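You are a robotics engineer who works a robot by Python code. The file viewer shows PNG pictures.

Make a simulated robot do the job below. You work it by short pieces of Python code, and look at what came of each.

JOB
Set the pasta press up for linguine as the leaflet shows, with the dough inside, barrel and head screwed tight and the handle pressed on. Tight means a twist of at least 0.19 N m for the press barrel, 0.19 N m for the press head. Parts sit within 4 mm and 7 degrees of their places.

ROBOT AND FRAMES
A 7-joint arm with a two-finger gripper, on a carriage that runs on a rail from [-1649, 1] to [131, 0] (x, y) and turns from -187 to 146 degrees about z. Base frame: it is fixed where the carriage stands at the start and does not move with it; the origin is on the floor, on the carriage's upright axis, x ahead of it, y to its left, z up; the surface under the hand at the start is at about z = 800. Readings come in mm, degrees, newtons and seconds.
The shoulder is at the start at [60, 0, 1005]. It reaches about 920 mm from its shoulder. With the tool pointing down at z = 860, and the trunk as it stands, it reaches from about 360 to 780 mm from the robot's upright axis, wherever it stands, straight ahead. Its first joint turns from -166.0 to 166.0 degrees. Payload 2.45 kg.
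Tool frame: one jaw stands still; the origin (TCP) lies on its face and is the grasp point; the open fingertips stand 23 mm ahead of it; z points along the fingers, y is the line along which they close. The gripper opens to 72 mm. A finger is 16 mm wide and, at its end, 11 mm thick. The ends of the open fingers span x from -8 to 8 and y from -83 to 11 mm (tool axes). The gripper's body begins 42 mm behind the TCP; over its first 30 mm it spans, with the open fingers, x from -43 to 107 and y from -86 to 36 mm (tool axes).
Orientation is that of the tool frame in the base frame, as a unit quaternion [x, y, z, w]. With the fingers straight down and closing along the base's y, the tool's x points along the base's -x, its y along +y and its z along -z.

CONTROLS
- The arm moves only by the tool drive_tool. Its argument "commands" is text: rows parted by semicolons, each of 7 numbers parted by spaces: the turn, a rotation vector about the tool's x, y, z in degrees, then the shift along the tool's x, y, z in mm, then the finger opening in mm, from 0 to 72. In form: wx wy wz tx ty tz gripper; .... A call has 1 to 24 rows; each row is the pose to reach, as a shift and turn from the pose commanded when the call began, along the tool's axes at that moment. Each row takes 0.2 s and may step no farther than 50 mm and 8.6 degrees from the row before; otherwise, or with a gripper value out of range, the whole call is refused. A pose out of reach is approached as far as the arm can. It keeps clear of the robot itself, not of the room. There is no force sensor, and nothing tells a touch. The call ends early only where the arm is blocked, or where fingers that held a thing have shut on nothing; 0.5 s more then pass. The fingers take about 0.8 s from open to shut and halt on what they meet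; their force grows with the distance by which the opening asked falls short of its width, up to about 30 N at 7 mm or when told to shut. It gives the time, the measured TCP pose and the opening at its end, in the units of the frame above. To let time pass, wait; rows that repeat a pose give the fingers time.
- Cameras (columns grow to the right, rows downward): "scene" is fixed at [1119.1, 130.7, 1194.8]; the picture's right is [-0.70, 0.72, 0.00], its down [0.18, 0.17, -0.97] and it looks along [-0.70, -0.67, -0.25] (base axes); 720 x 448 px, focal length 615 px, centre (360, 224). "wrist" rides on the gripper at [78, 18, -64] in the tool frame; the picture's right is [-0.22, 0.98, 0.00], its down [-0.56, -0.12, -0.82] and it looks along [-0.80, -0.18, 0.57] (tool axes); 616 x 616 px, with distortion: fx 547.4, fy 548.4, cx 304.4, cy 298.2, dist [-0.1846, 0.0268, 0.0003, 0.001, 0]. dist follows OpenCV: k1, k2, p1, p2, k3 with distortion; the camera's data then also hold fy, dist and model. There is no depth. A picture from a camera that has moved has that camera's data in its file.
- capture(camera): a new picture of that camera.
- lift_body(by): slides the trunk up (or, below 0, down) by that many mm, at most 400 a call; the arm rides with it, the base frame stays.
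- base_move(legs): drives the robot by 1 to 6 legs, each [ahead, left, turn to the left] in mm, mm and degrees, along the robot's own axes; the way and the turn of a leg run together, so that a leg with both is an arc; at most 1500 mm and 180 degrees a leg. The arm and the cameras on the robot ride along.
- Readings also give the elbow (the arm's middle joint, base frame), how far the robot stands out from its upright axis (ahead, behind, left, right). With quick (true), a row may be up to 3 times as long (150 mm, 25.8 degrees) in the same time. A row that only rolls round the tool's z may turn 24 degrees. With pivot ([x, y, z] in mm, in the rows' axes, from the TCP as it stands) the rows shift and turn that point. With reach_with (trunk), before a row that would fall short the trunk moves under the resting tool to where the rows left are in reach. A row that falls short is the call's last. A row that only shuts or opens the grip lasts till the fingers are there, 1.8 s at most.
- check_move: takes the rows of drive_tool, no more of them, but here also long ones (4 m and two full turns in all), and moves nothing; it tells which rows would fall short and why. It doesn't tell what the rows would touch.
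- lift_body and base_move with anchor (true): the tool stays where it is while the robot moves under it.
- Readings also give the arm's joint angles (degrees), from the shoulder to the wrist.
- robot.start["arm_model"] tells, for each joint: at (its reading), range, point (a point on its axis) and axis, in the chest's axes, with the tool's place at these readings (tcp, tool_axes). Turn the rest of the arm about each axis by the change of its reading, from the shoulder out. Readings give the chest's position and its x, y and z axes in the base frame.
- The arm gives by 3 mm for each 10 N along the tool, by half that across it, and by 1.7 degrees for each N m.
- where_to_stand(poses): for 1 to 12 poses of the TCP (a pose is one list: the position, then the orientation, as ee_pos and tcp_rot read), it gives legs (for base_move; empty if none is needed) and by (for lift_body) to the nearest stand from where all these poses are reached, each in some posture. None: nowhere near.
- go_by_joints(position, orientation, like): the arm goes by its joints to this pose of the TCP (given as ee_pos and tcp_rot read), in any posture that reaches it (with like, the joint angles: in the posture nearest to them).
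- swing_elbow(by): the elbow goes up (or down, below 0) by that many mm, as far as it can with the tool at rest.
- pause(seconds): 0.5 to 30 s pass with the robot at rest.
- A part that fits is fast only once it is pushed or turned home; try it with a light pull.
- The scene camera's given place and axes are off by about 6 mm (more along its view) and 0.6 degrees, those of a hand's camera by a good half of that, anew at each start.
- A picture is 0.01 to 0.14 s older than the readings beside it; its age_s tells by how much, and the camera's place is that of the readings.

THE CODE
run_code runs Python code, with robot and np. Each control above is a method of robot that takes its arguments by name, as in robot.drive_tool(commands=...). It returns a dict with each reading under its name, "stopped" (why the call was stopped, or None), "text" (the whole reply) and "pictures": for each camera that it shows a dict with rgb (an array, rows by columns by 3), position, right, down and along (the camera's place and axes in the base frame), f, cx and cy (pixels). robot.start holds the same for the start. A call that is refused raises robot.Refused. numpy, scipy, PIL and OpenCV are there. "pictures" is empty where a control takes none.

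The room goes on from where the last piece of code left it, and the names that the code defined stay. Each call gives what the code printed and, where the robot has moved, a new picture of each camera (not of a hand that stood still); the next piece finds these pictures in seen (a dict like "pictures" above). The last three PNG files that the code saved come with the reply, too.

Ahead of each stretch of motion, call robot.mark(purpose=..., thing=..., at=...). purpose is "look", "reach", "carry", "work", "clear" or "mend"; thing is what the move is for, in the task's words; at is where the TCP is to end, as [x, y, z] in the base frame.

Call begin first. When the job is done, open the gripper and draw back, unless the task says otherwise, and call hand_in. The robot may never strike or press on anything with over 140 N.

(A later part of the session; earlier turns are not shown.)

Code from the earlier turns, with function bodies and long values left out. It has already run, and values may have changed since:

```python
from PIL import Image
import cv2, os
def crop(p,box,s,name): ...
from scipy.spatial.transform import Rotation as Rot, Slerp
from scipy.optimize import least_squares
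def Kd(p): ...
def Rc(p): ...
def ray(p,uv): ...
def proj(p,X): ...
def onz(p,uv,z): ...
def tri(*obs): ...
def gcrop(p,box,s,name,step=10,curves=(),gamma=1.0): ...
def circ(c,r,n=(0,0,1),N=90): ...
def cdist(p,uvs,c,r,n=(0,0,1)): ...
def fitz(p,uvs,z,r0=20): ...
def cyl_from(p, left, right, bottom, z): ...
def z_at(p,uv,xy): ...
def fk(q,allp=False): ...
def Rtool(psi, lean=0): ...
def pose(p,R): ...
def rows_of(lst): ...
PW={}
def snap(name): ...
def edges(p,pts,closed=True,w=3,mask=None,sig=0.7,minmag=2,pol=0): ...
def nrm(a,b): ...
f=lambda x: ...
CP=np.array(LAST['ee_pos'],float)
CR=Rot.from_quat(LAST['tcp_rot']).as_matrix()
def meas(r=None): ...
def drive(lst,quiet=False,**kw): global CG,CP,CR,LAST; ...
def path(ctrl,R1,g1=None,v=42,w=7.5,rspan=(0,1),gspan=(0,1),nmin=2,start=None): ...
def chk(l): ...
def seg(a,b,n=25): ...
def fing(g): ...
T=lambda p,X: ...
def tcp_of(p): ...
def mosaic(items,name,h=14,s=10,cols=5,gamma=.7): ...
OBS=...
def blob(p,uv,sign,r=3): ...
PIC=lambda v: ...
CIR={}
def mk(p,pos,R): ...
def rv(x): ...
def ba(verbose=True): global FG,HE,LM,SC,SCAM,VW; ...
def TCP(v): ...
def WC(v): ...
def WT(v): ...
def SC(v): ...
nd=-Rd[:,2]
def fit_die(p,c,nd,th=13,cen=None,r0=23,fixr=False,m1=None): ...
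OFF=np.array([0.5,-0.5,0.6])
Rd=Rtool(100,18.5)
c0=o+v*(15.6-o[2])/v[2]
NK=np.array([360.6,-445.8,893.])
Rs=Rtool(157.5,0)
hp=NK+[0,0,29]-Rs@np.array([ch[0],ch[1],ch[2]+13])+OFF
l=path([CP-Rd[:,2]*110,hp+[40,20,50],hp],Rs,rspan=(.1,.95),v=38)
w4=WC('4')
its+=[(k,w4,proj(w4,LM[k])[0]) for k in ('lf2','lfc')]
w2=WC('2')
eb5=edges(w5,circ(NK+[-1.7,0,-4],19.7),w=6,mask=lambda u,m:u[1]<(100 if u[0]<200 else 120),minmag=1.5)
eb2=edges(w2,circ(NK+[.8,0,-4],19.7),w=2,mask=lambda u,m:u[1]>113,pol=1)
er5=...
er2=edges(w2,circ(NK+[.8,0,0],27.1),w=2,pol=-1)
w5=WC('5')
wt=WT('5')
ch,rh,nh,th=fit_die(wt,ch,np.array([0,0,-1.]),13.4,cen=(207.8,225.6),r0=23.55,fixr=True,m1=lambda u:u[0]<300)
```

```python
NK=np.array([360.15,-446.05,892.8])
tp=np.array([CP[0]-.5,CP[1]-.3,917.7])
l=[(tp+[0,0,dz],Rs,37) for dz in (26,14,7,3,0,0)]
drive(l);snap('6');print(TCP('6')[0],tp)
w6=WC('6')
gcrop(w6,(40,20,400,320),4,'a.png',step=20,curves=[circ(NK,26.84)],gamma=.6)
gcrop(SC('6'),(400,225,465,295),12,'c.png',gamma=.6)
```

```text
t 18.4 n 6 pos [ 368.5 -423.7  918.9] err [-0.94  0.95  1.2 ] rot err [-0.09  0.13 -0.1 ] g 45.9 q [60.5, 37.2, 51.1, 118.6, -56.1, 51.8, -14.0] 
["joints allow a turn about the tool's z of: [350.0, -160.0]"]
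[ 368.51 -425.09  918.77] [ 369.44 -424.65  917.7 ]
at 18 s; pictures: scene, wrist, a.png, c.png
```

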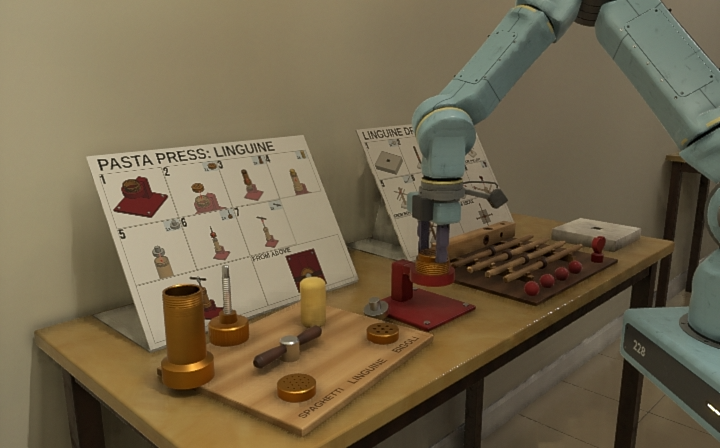

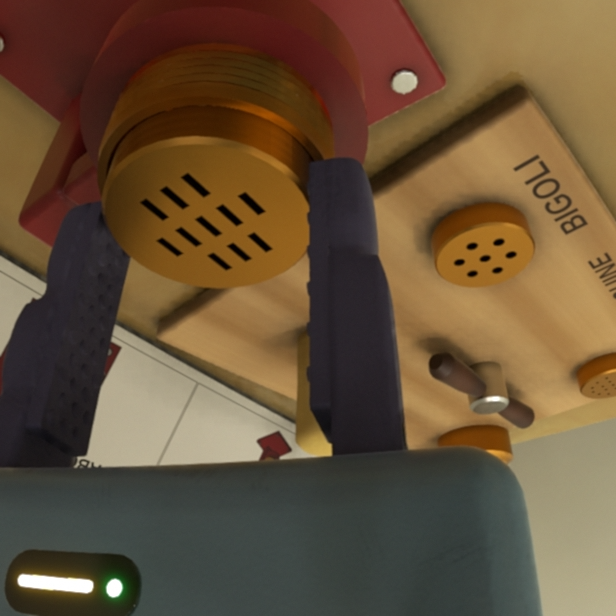

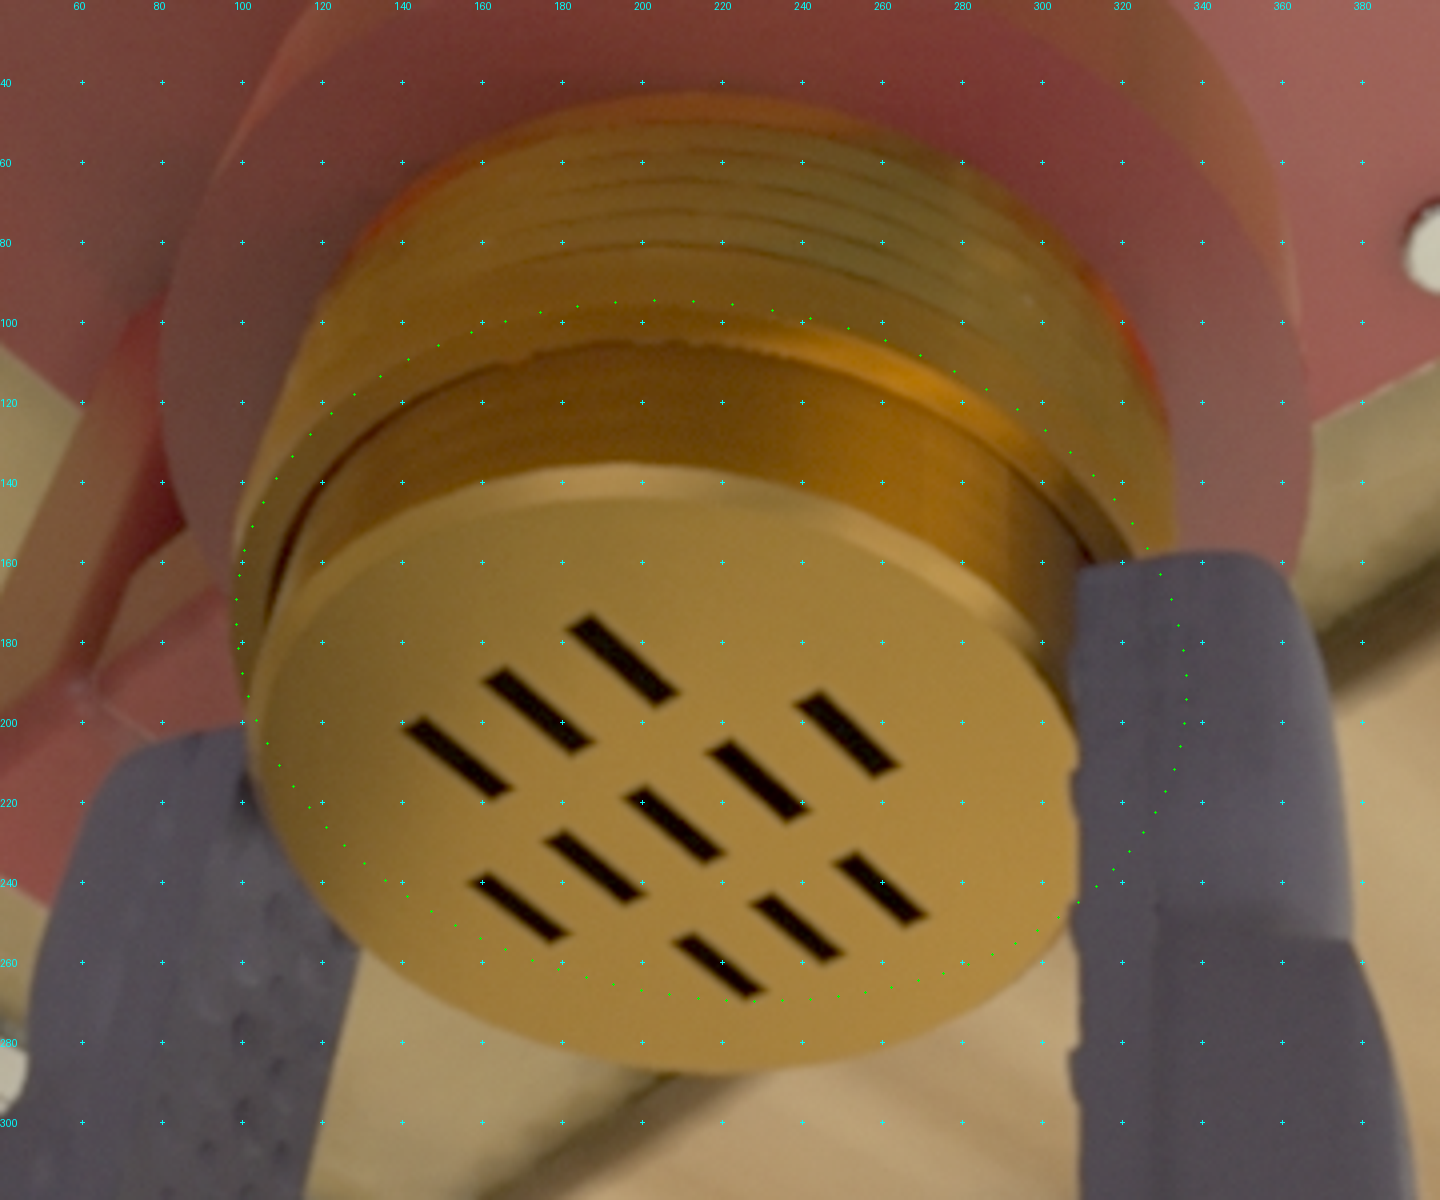

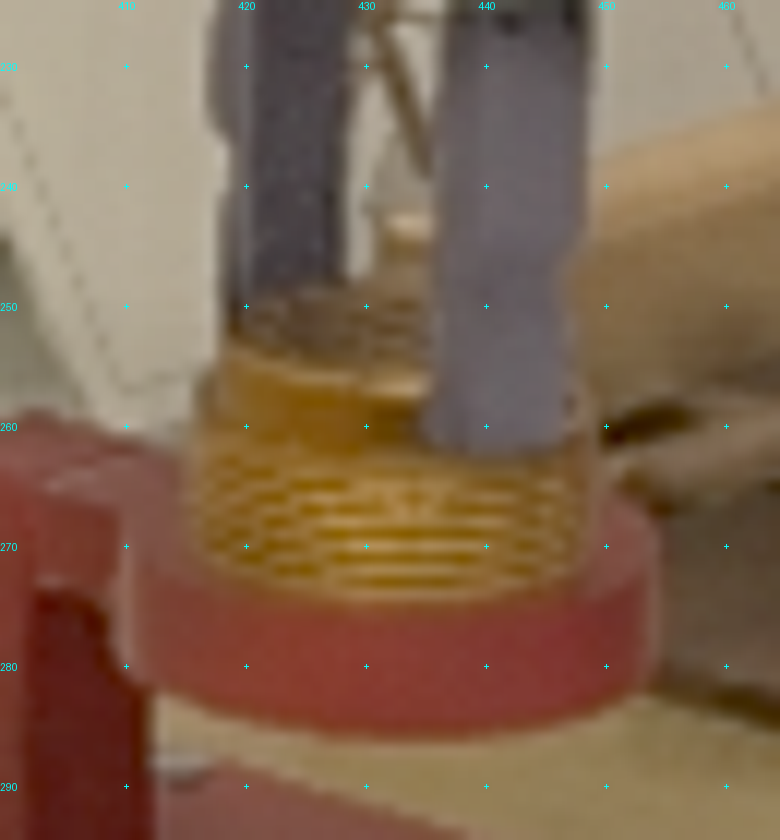

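```python
def sides(p,c0,c1,r,n=20):
    c0=np.array(c0,float);c1=np.array(c1,float);a=c1-c0;a/=np.linalg.norm(a)
    d=p['position']-c0;d=d-a*(d@a);D=np.linalg.norm(d);d/=D;e=np.cross(a,d);ca=r/D;sa=np.sqrt(1-ca*ca)
    return [seg(c0,c1,n)+r*(ca*d+s*sa*e) for s in (1,-1)]
def rdist(p,uvs,c,a=(0,0,1)):
    a=np.array(a,float);a/=np.linalg.norm(a);out=[]
    K,d=Kd(p);n=cv2.undistortPointsIter(np.array(uvs,float)[:,None],K,d,None,None,(3,50,1e-9))[:,0]
    v=np.c_[n,np.ones(len(n))]@Rc(p).T;m=np.cross(v,a);m/=np.linalg.norm(m,axis=1)[:,None]
    return np.abs(m@(np.array(c)-p['position']))
def side_edges(p,c0,c1,r,w=4,which=(0,1),mask=None,n=20):
    s=sides(p,c0,c1,r,n);e=[edges(p,s[i],closed=False,w=w,mask=mask) for i in which];e=[x for x in e if len(x)]
    return np.vstack(e) if e else np.zeros((0,2))
zb=809.6;sc=SC('S')
bar=cyl_from(sc,162,214,388.8,zb);print('barrel',bar, z_at(sc,(181.5,289.3),bar[:2]))
x=np.r_[bar[:2],24.3]
V=[(sc,(0,1),None),(WC('3'),(0,1),None),(WC('4'),(0,1),None),(WC('5'),(0,1),lambda u,m:u[1]<445)]
for w in (6,3):
    E=[side_edges(p,[*x[:2],846],[*x[:2],900],x[2],w if p is not sc else 2,wh,m) for p,wh,m in V]
    s=least_squares(lambda x:np.concatenate([rdist(p[0],e,[*x[:2],850])-x[2] for p,e in zip(V,E)]),x,loss='soft_l1',f_scale=.3);x=s.x
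    print(x,[len(e) for e in E],[(np.median(rdist(p[0],e,[*x[:2],850]))).round(2) for p,e in zip(V,E)],s.fun.std())
BAR=x
def barrel_curves(xy,z0,n=(0,0,1)):
    n=np.array(n,float);b=np.array([*xy,z0]);return [circ(b,31.6,n),circ(b+n*22,31.6,n),circ(b+n*28,BAR[2],n),circ(b+n*117,BAR[2],n),circ(b+n*117,21,n)]
gcrop(sc,(150,270,230,400),8,'a.png',curves=barrel_curves(x[:2],zb),gamma=.7)
gcrop(WC('3'),(500,220,616,470),4,'b.png',curves=barrel_curves(x[:2],zb),gamma=.7)
gcrop(WC('5'),(410,290,540,470),6,'c.png',curves=barrel_curves(x[:2],zb),gamma=.7)
```

```text
barrel [ 761.58 -520.24   31.76] [ 761.85 -520.39  926.26]
[ 761.31 -520.69   23.62] [40, 20, 20, 5] [np.float64(23.63), np.float64(23.64), np.float64(23.59), np.float64(23.68)] 0.37915358801528115
[ 761.3  -520.67   23.62] [40, 20, 20, 5] [np.float64(23.64), np.float64(23.67), np.float64(23.59), np.float64(23.69)] 0.35110988600815773
at 18 s; pictures: a.png, b.png, c.png
```

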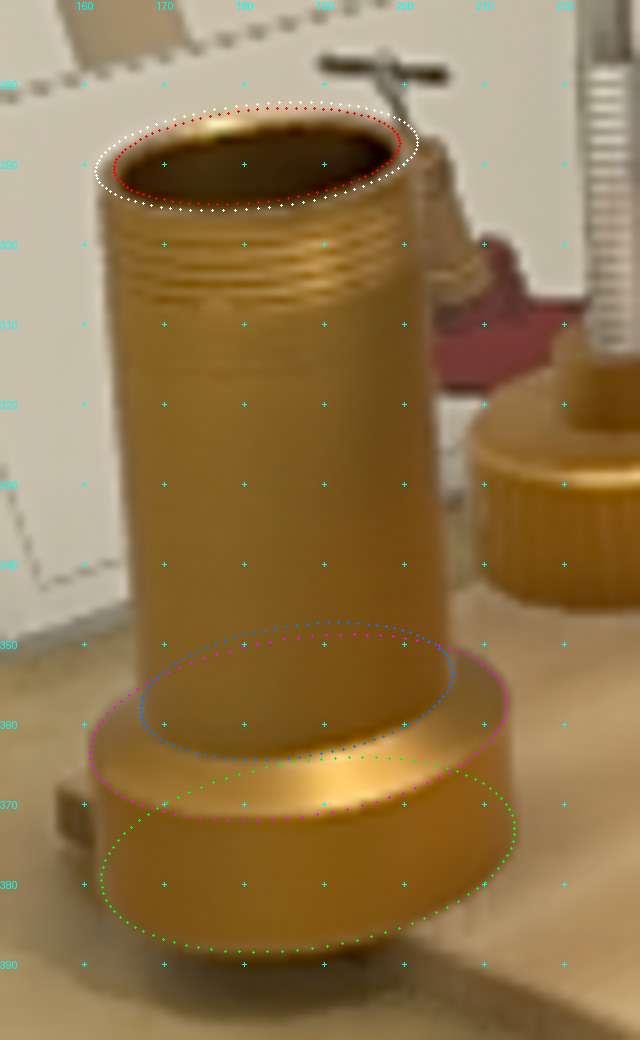

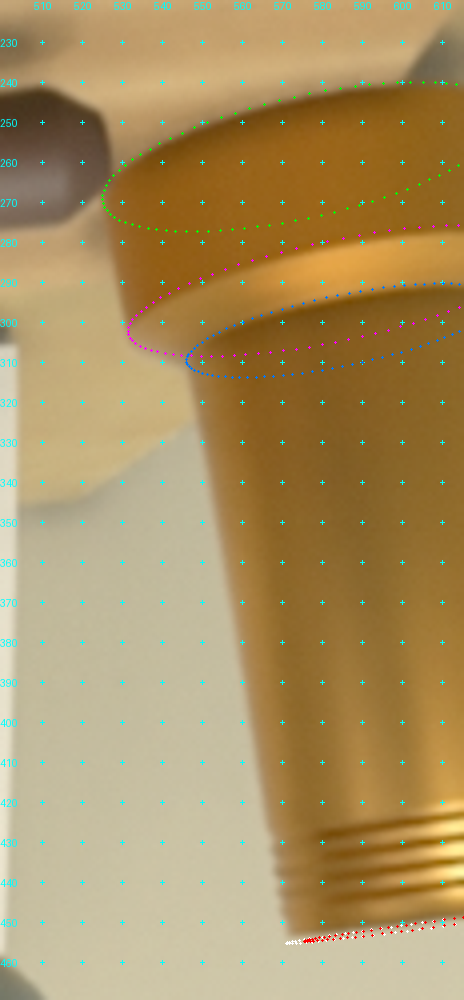

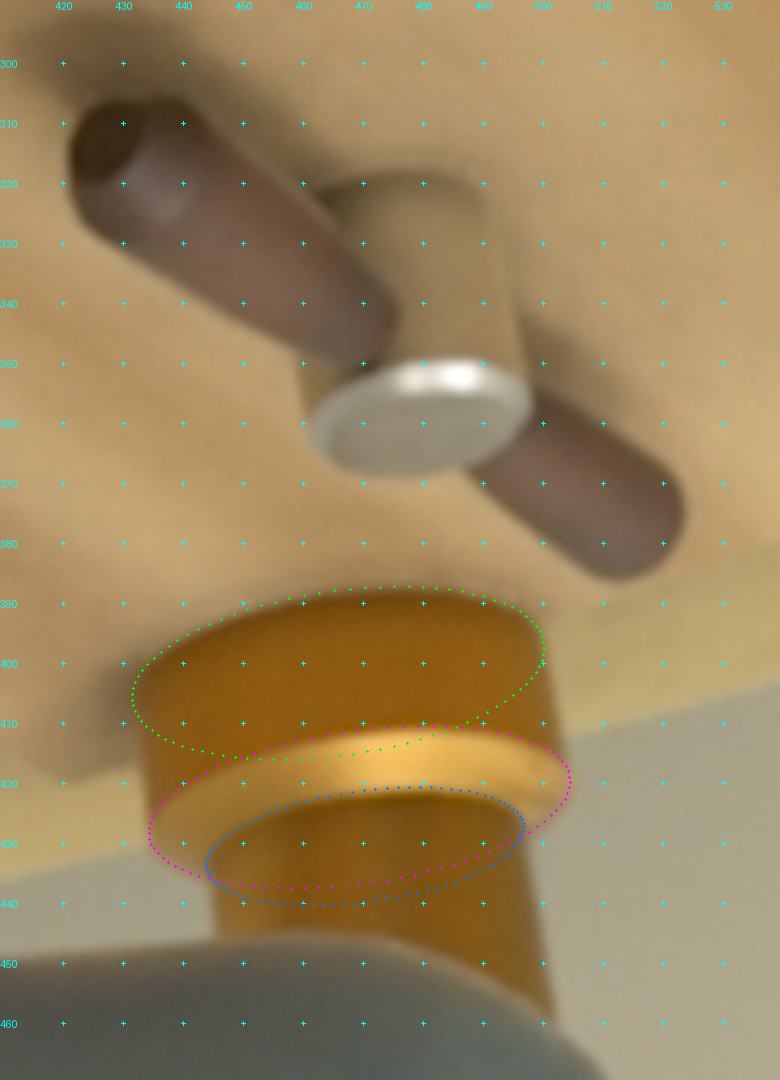

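```python
Rb=Rtool(174,12)
BT=np.array([BAR[0],BAR[1],926.])
pre=BT-Rb@np.array([-5,-34,48])+OFF
y=Rs[:,1]
l0=[(CP,Rs,54),(CP+y*2+[0,0,2],Rs,56),(CP+y*3+[0,0,16],Rs,58)]
l=path([l0[-1][0]+[0,0,70],pre+[-90,40,40],pre],Rb,68,start=l0[-1],rspan=(.1,.9),v=45)
if chk(l0+l):
    robot.mark(purpose='clear',thing='linguine die',at=list(l0[-1][0]))
    drive(l0[:1])
    robot.mark(purpose='reach',thing='press barrel',at=list(BT+[0,0,-24]+Rb[:,1]*24))
    drive(l0[1:]+l);snap('7');print(TCP('7')[0],pre-OFF)
    gcrop(WC('7'),(40,0,400,300),4,'a.png',step=20,curves=barrel_curves(BAR[:2],zb-.6),gamma=.6)
    gcrop(SC('7'),(400,235,465,295),14,'c.png',gamma=.6,curves=[circ(NK+[0,0,8.5],23.3)])
```

```text
17 every row is in reach
t 19.0 n 1 pos [ 371.2 -424.   918.9] err [1.76 0.65 1.2 ] rot err [ 0.02  0.11 -0.1 ] g 53.9 q [60.4, 37.4, 51.0, 118.6, -56.1, 51.7, -13.9] 
["joints allow a turn about the tool's z of: [350.0, -160.0]"]
t 22.8 n 16 pos [ 751.6 -485.   972.3] err [ 1.03  0.8  -0.21] rot err [ 0.05 -0.3  -0.1 ] g 66.9 q [12.2, 65.6, 46.7, 39.8, -63.3, 87.8, -44.9] 
["joints allow a turn about the tool's z of: [230.0, -130.0]"]
[ 749.68 -486.04  972.03] [ 750.07 -485.3   971.91]
at 23 s; pictures: scene, wrist, a.png, c.png
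```

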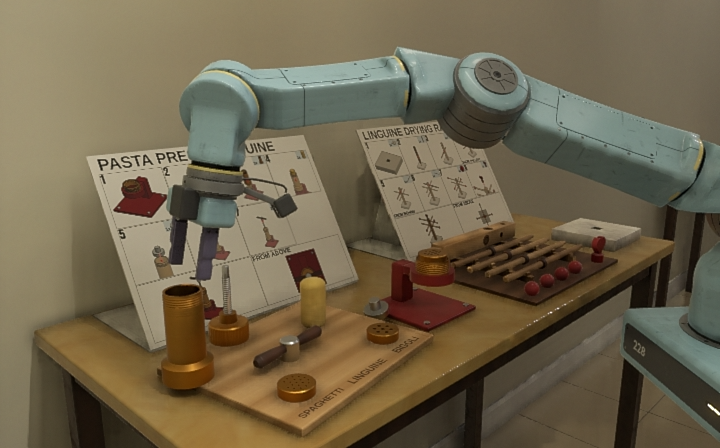

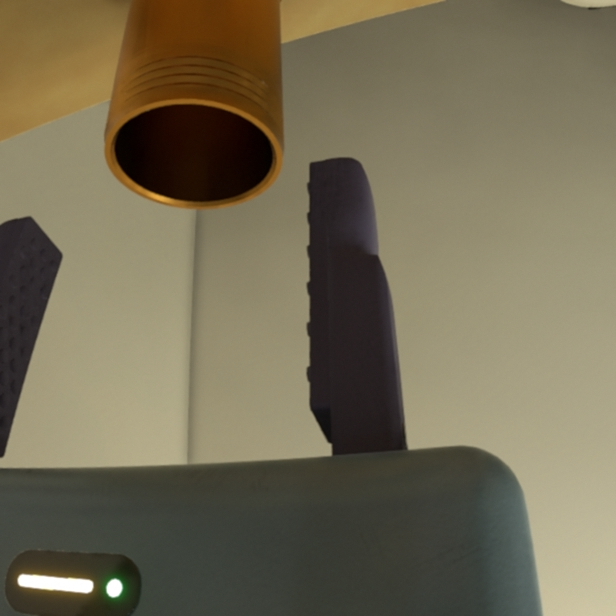

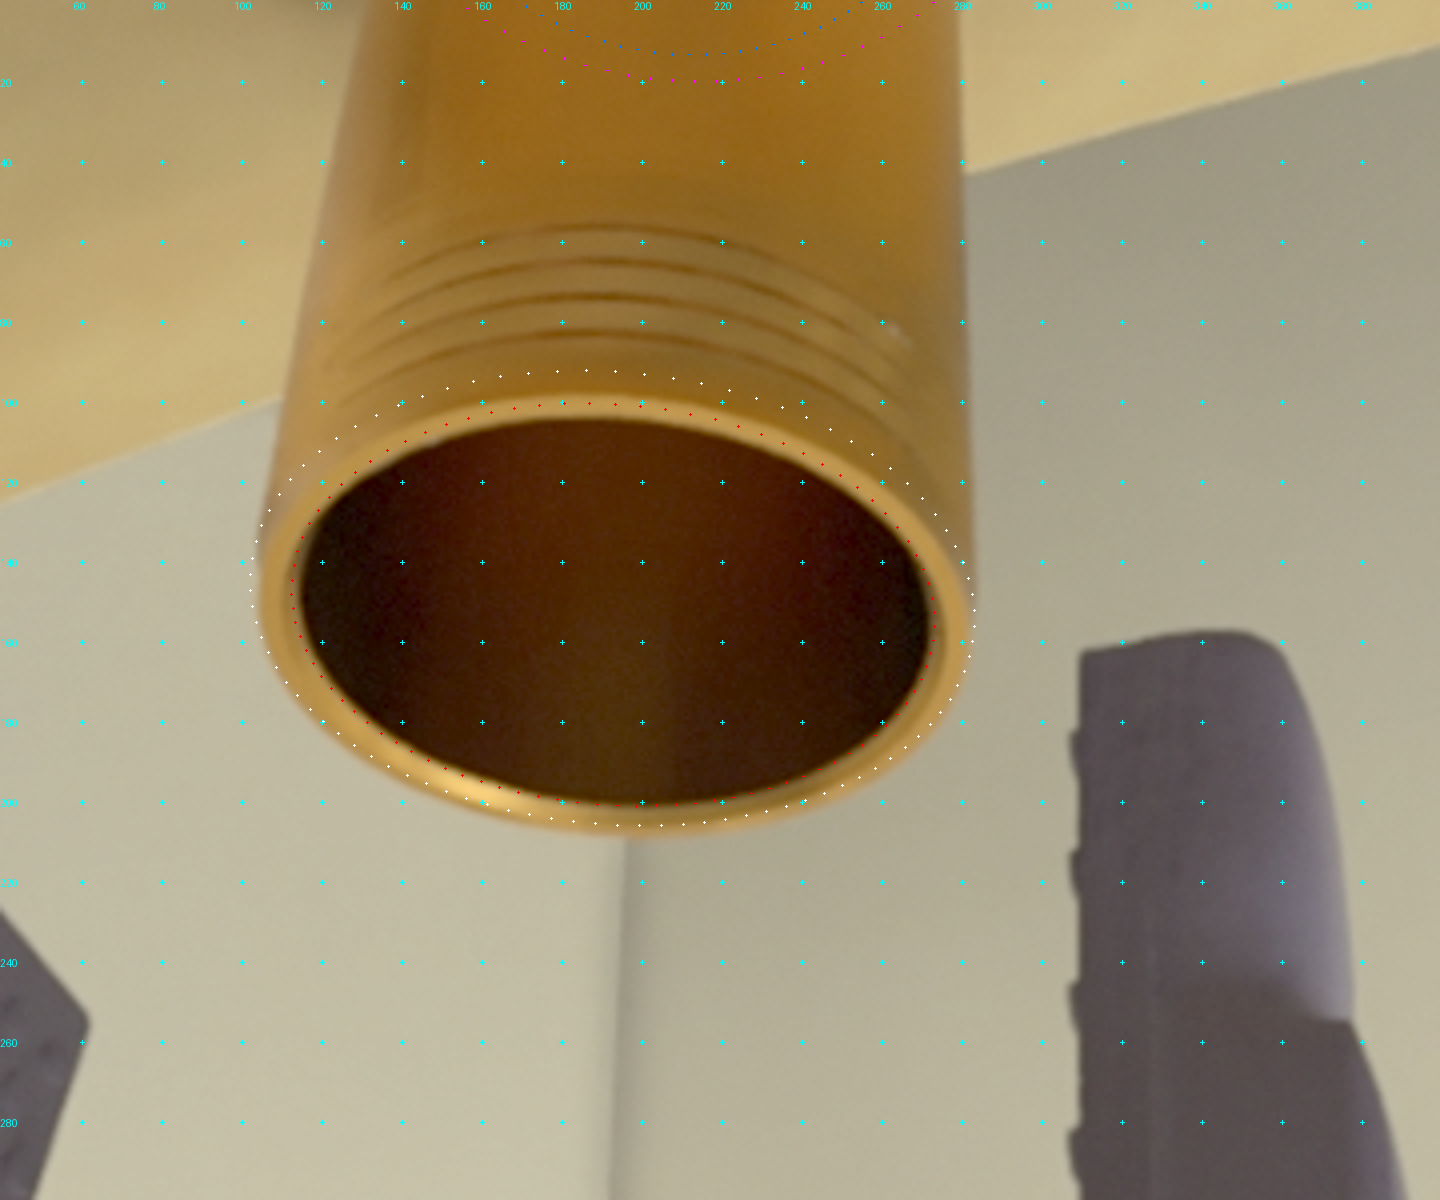

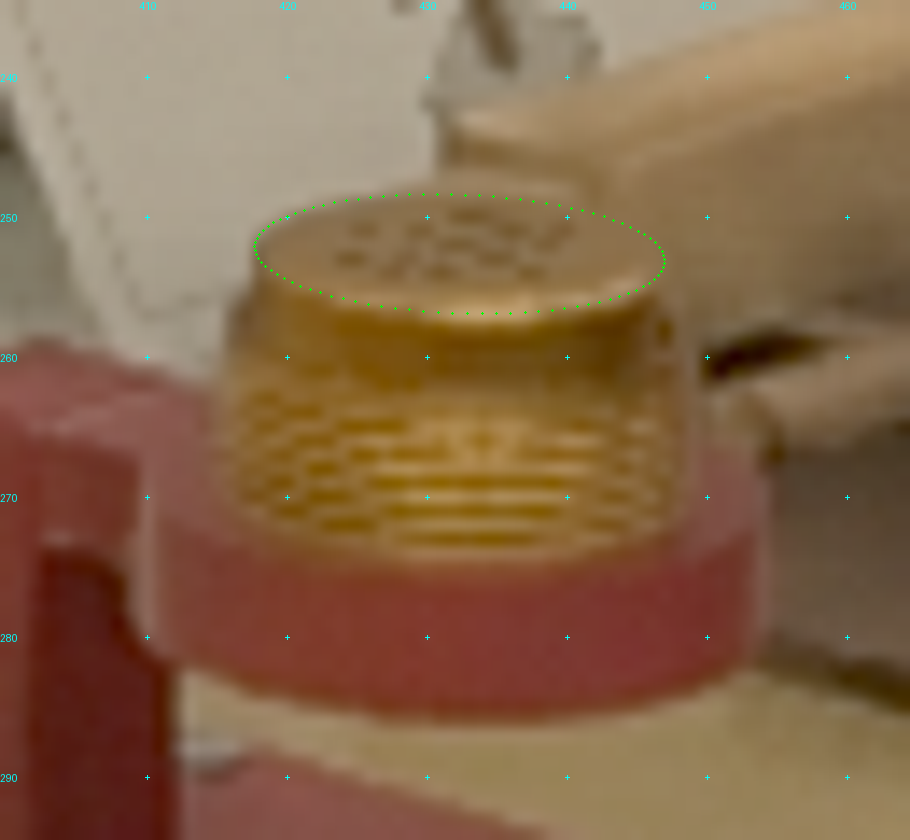

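```python
w7=WC('7');sc=SC('S')
e7=edges(w7,circ([BAR[0]+.5,BAR[1],926.3],20.6),w=4,pol=1,mask=lambda u,m:m[1]<-.5)
x,res=fitz(w7,edges(w7,circ([BAR[0]+.5,BAR[1],926.3],23.3),w=2.5,mask=lambda u,m:abs(m[1])>.35),926.3,23);print('outer top',x,res)
x=BAR.copy()
V=[(sc,846,900),(WC('3'),846,900),(w7,870,908)]
for w in (4,3):
    E=[side_edges(p,[*x[:2],a],[*x[:2],b],x[2],w if p is not sc else 2) for p,a,b in V]
    s=least_squares(lambda x:np.concatenate([rdist(p[0],e,[*x[:2],850])-x[2] for p,e in zip(V,E)]),x,loss='soft_l1',f_scale=.3);x=s.x
    print(x,[len(e) for e in E],[(np.median(rdist(p[0],e,[*x[:2],850]))).round(2) for p,e in zip(V,E)],s.fun.std())
print('inner',fitz(w7,edges(w7,circ([BAR[0]+.5,BAR[1],926.],20.4),w=3,pol=1),926.,20))
print(Rot.from_matrix(TCP('7')[1]@CR.T).as_rotvec(degrees=True))
```

```text
outer top [ 762.21 -521.1    23.2 ] 2.2952641560304206
[ 761.34 -520.51   23.66] [40, 20, 38] [np.float64(23.66), np.float64(23.75), np.float64(23.66)] 0.3288647055664708
[ 761.34 -520.51   23.66] [40, 20, 38] [np.float64(23.66), np.float64(23.72), np.float64(23.66)] 0.32512911058130195
inner (array([ 761.81, -520.79,   20.68]), np.float64(1.685758405640595))
[ 0.17 -0.14 -0.02]
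at 23 s; pictures: none, as the robot has not moved
```

```python
BAR=np.array([761.6,-520.7,23.65]);OFF=np.array([.5,-.2,.4])
gp=np.array([BAR[0],BAR[1],902.])+Rb[:,1]*24.3+OFF
yb=Rb[:,1]
l=path([gp+yb*8+[-3,0,30],gp+yb*6+[0,0,2],gp],Rb,62,v=22)
l+=[(gp,Rb,56),(gp,Rb,38)]
if chk(l):
    drive(l);snap('8');print(TCP('8')[0],gp-OFF,Rot.from_matrix(TCP('8')[1]@CR.T).as_rotvec(degrees=True))
    gcrop(SC('8'),(150,250,230,400),7,'a.png',curves=barrel_curves(BAR[:2],zb),gamma=.7)
    gcrop(WC('8'),(0,0,420,470),2.5,'b.png',step=20,curves=barrel_curves(BAR[:2],zb)+sides(WC('8'),[*BAR[:2],838],[*BAR[:2],926],BAR[2]),gamma=.6)
```

```text
7 every row is in reach
t 25.1 n 7 pos [ 764.7 -497.2  904.1] err [ 0.06 -0.47  1.7 ] rot err [ 0.04 -0.19  0.01] g 47.0 q [9.9, 72.8, 45.0, 34.5, -62.6, 83.9, -45.6] 
["joints allow a turn about the tool's z of: [220.0, -120.0]"]
[ 764.51 -496.53  903.83] [ 764.14 -496.53  902.  ] [ 0.11 -0.12  0.09]
at 25 s; pictures: scene, wrist, a.png, b.png
```

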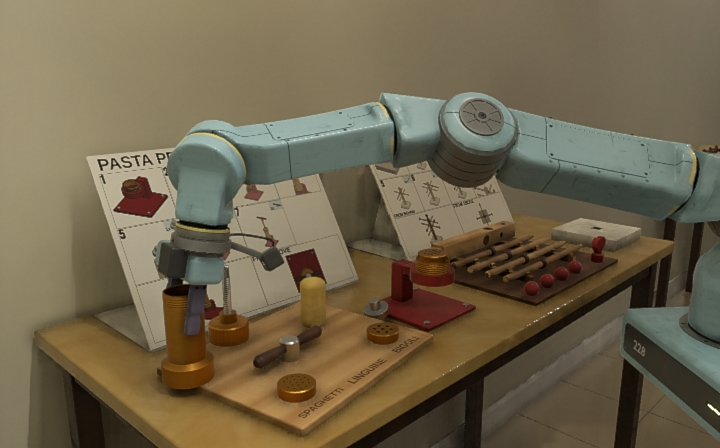

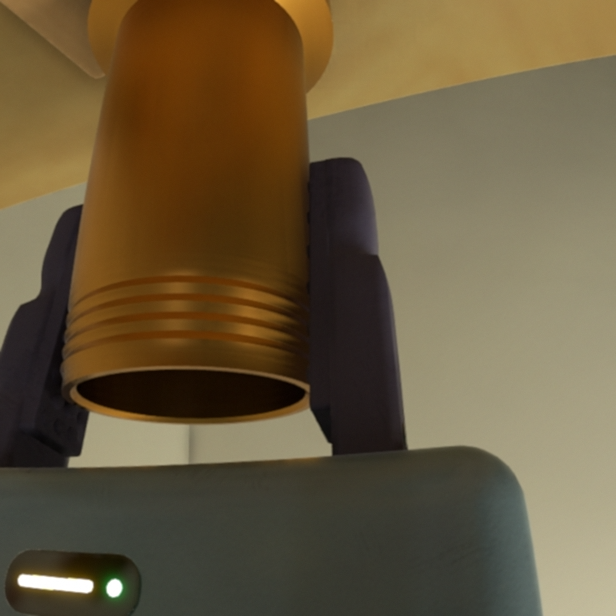

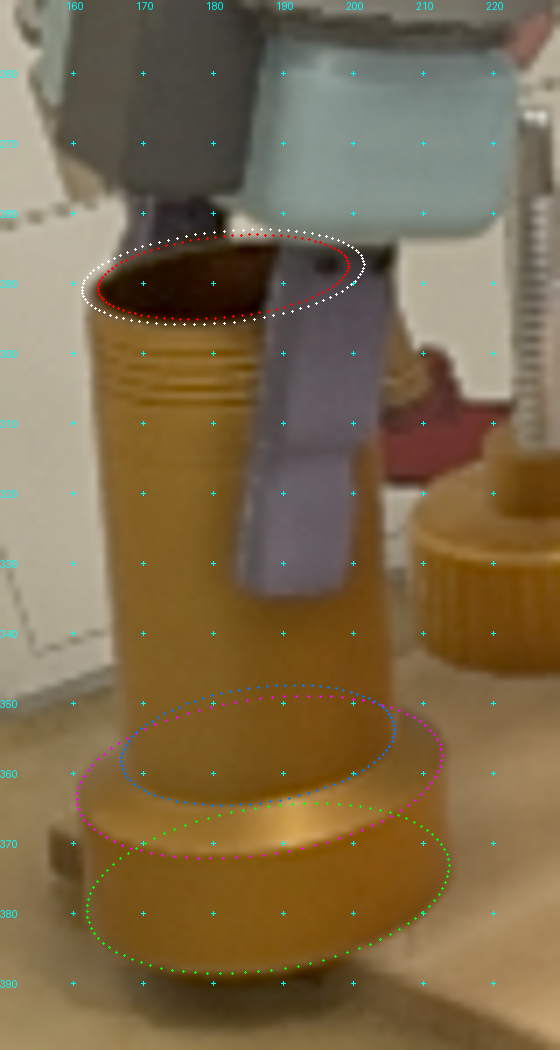

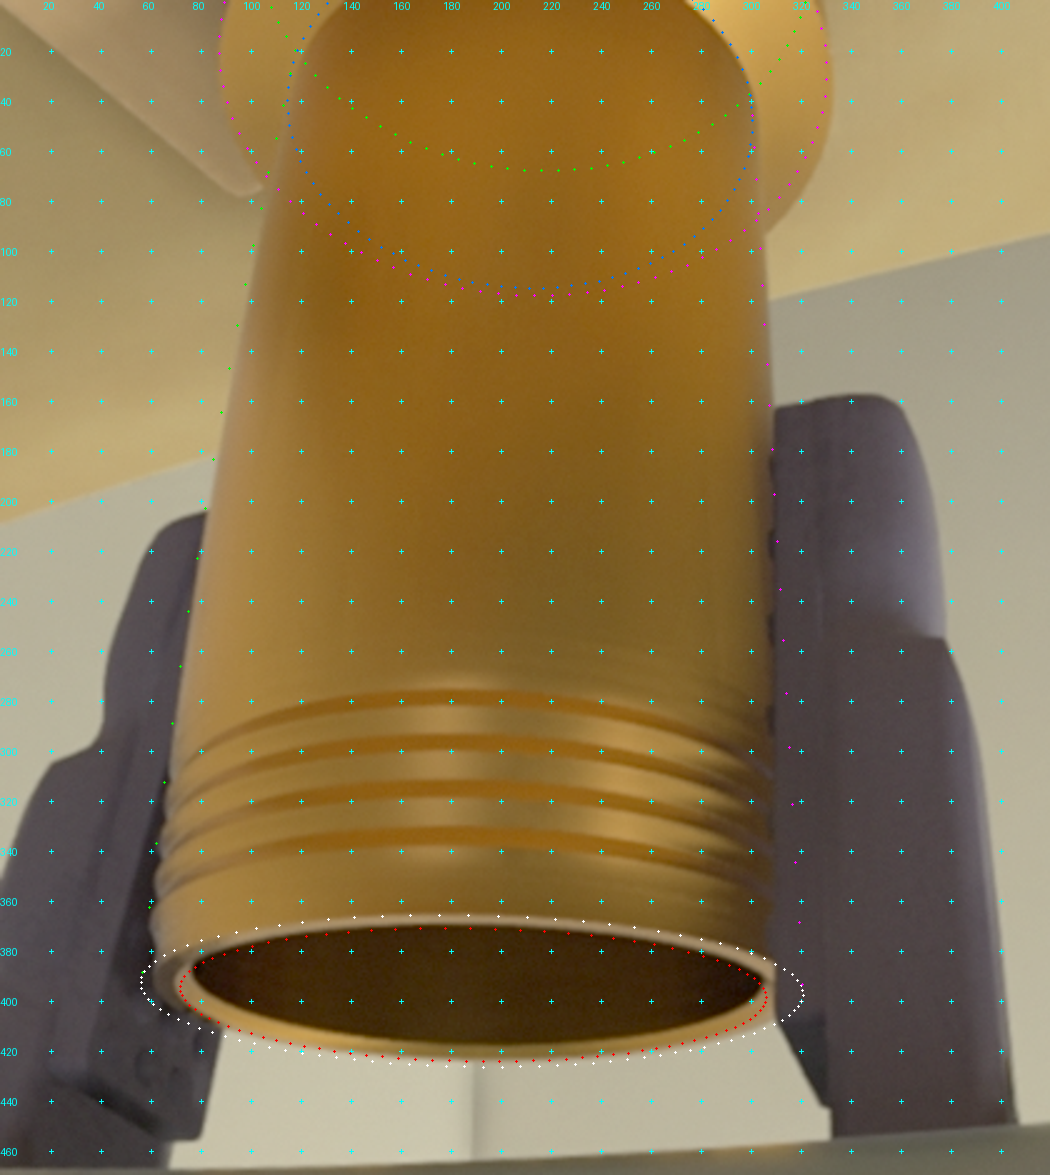

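```python
t8=np.array([764.6,-496.7,903.9]);R8=Rot.from_matrix([TCP('8')[1],PW['8']['tR']]).mean().as_matrix()
Bt=R8.T@(np.array([761.5,-520.1,809.6])-t8);At=R8.T@np.array([0,0,1.]);print(Bt,At)
Rz=lambda a:Rot.from_euler('z',a,degrees=True).as_matrix()
def bpose(psi,z,xy=None):
    R=Rz(psi-174)@R8;xy=NK[:2] if xy is None else xy
    return np.array([*xy,z])-R@Bt+OFF,R
hp,Rh=bpose(282,913)
l=path([CP+[-3,2,55],CP+[-50,30,150],hp+[90,0,55],hp+[0,0,45],hp],Rh,rspan=(.12,.97),v=36,w=8.4)
if chk(l):
    robot.mark(purpose='carry',thing='press barrel',at=list(bpose(282,888)[0]))
    drive(l);snap('9');print(TCP('9')[0],hp-OFF,Rot.from_matrix(TCP('9')[1]@CR.T).as_rotvec(degrees=True))
    gcrop(SC('9'),(385,160,485,295),8,'a.png',curves=barrel_curves(NK[:2],913)[:4]+[circ(NK,26.84)],gamma=.7)
    Image.fromarray((PW['9']['rgb']//2+PW['8']['rgb']//2)).resize((1232,1232)).save('b.png')
```

```text
[ 20.47 -23.75  92.01] [-0.21  0.   -0.98]
22 every row is in reach
t 30.0 n 22 pos [ 337.6 -450.9 1008.8] err [ 0.16 -0.37  1.1 ] rot err [ 0.26  0.14 -0.11] g 47.0 q [75.5, 47.1, 75.2, 103.9, -66.7, 92.8, -157.8] 
["joints allow a turn about the tool's z of: [360.0, -20.0]"]
[ 336.23 -450.8  1007.77] [ 336.94 -450.33 1007.3 ] [0.17 0.1  0.  ]
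at 30 s; pictures: scene, wrist, a.png, b.png
```

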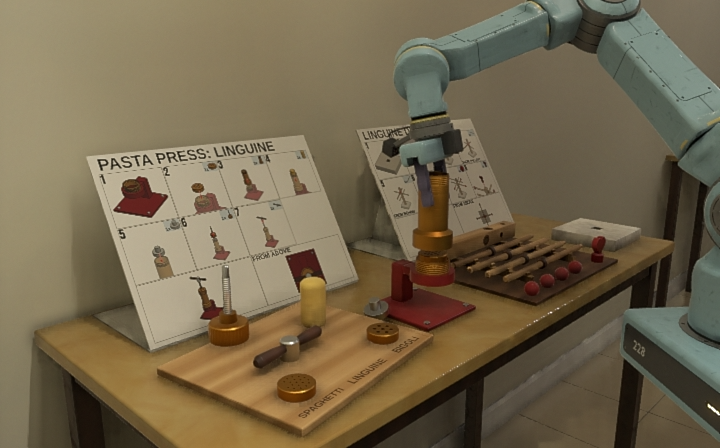

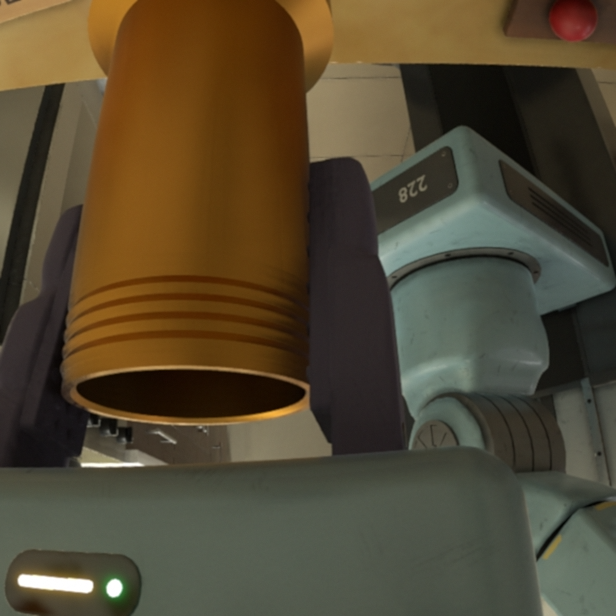

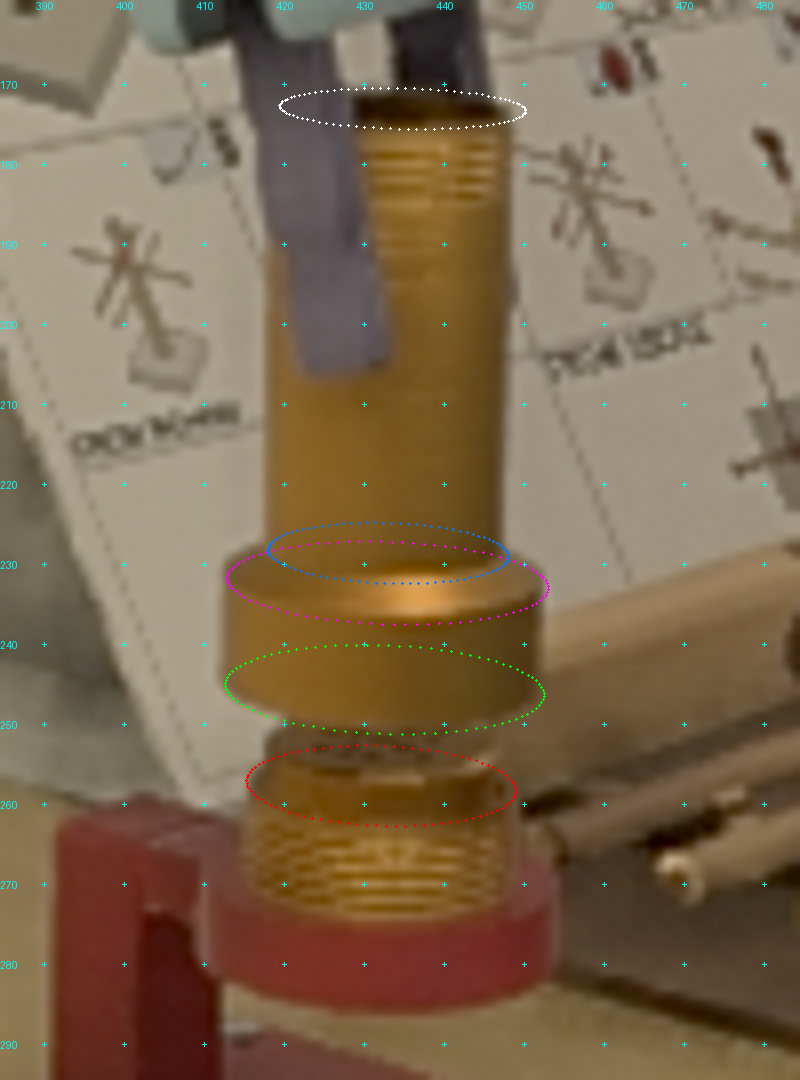

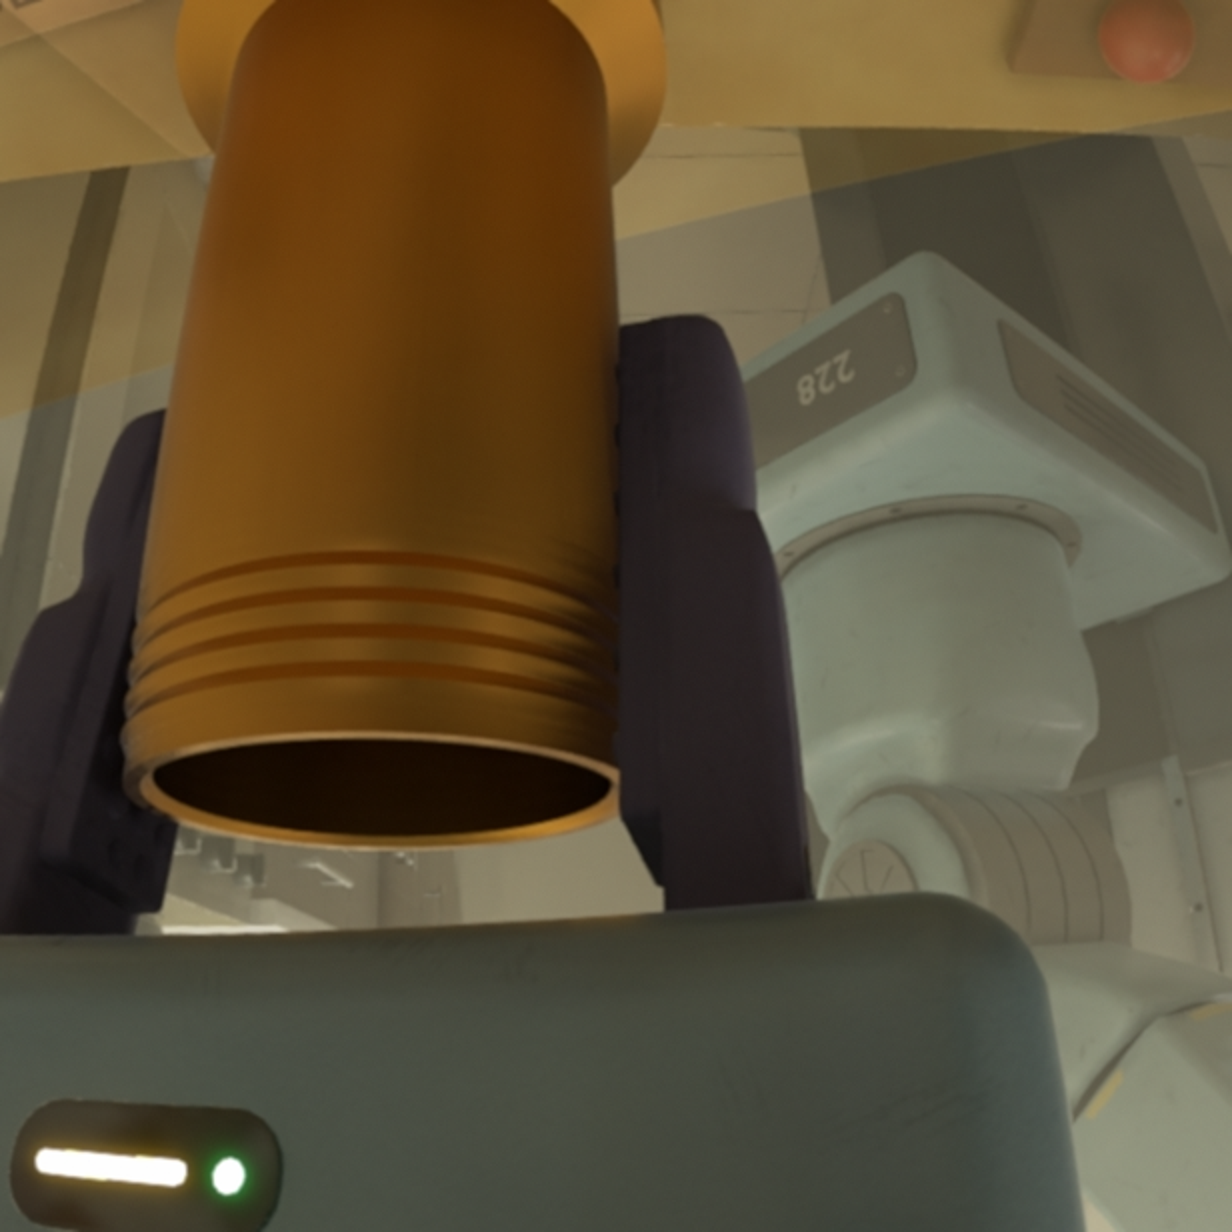

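```python
def lat(p,xy,z0,z1,r,w=2.5,n=12):
    # lateral offsets (mm, + = picture right) of left and right silhouette edges
    out=[]
    ss=sides(p,[*xy,z0],[*xy,z1],r,n);ss.sort(key=lambda s:proj(p,s)[0,0])
    for s,sg in zip(ss,(-1,1)):
        e=edges(p,s,closed=False,w=w)
        out.append(sg*np.median(rdist(p,e,[*xy,z0])) if len(e) else np.nan)
    return np.array([out[0],out[1],(out[0]+out[1])/2])
s9=SC('9')
print('neck',lat(s9,NK[:2],877,890,26.8),'ring',lat(s9,NK[:2],858,872,35.5))
for a,b,r in ((916,933,31.6),(944,960,23.65),(960,980,23.65),(980,1000,23.65),(1000,1025,23.65)): print(a,b,lat(s9,NK[:2],a,b,r))
for v in ('S','8'):
  for a,b,r in ((812,829,31.6),(841,857,23.65),(857,877,23.65),(877,897,23.65),(897,922,23.65)): print(v,a,b,lat(SC(v),BAR[:2],a,b,r))
wt=WT('9')
def fit_bar(wt,Bt,At):
    x=np.r_[Bt,At[0]/At[2],At[1]/At[2],20.5,31.6,22.3]
    for w in (6,3):
        a=-nrm(*x[3:5]);b=x[:3]
        e1=side_edges(wt,b+a*42,b+a*98,23.5,w,mask=lambda u,m:(u[0]<200 and u[1]>90) or 100<u[1]<150,n=40)
        e2=edges(wt,circ(b+a*116.4,x[5],a),w=w,pol=1,mask=lambda u,m:m[1]<-.3)
        e3=edges(wt,circ(b+a*22.3,x[6],a,200),w=w,mask=lambda u,m:u[1]<68 and abs(m[0])>.8)
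        def f(x):
            a=-nrm(*x[3:5]);b=x[:3]
            return np.r_[(rdist(wt,e1,b,a)-23.5)*4,cdist(wt,e2,b+a*116.4,x[5],a),cdist(wt,e3,b+a*x[7],x[6],a),(x[7]-22.3)*2]
        s=least_squares(f,x,loss='soft_l1',f_scale=.4);x=s.x
    a=-nrm(*x[3:5]);print('base',x[:3],'top',x[:3]+a*116.4,'ang',np.degrees(np.arcsin(a[:2])),x[5:],len(e1),len(e2),len(e3),s.fun.std());return x[:3],a
fit_bar(wt,Bt,At);print(Bt,Bt+At*116.4,np.degrees(np.arcsin(At[:2])))
t,R=TCP('9');print(t+R@Bt,np.degrees(R@At))
```

```text
neck [-26.88  26.01  -0.44] ring [-36.47  36.29  -0.09]
916 933 [-32.87  30.35  -1.26]
944 960 [-24.68  22.09  -1.29]
960 980 [-25.06  22.25  -1.4 ]
980 1000 [-25.37  22.18  -1.59]
1000 1025 [-25.91  21.65  -2.13]
S 812 829 [-31.95  31.97   0.01]
S 841 857 [-23.3   23.83   0.27]
S 857 877 [-23.36  23.71   0.18]
S 877 897 [-23.36  24.43   0.54]
S 897 922 [-23.36  24.84   0.74]
8 812 829 [-31.84  31.72  -0.06]
8 841 857 [-22.71  23.65   0.47]
8 857 877 [-23.24  23.71   0.23]
8 877 897 [-23.3   24.37   0.54]
8 897 922 [-23.3   25.33   1.01]
base [ 19.12 -24.15  90.78] top [ -3.17 -23.36 -23.46] ang [-11.04   0.39] [21.73 31.63 23.15] 45 31 43 0.3725177501694393
[ 20.47 -23.75  92.01] [ -4.01 -23.56 -21.78] [-12.14   0.09]
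[ 359.28 -446.23  913.44] [ 0.1  -0.17 57.3 ]
at 30 s; pictures: none, as the robot has not moved
```

```python
BXY=NK[:2]+[-.25,.8]
def bstate(name):
    snap(name);t,R=tcp_of(PW[name]);t2,R2=meas()
    b=(t+R@Bt+t2+R2@Bt)/2;c=CP-OFF+CR@Bt
    print(name,'base',b,'cmd',c,'d',b-c,'rot',Rot.from_matrix(R@CR.T).as_rotvec(degrees=True))
l=[(*bpose(282,z,BXY),38) for z in (908,901,896,893,890.5,888,887,887)]
drive(l);bstate('10')
gcrop(SC('10'),(385,175,485,295),8,'a.png',curves=barrel_curves(NK[:2],887)[:4],gamma=.7)
```

```text
t 31.6 n 8 pos [ 339.3 -449.3  985.7] err [2.11 0.43 4.  ] rot err [ 0.21 -0.11 -0.13] g 47.0 q [74.9, 48.9, 73.8, 105.8, -67.4, 89.5, -155.1] 
["joints allow a turn about the tool's z of: [360.0, -20.0]"]
10 base [ 361.65 -444.12  891.13] cmd [ 359.9  -445.25  887.  ] d [1.75 1.13 4.13] rot [ 0.23 -0.02 -0.07]
at 32 s; pictures: scene, wrist, a.png
```

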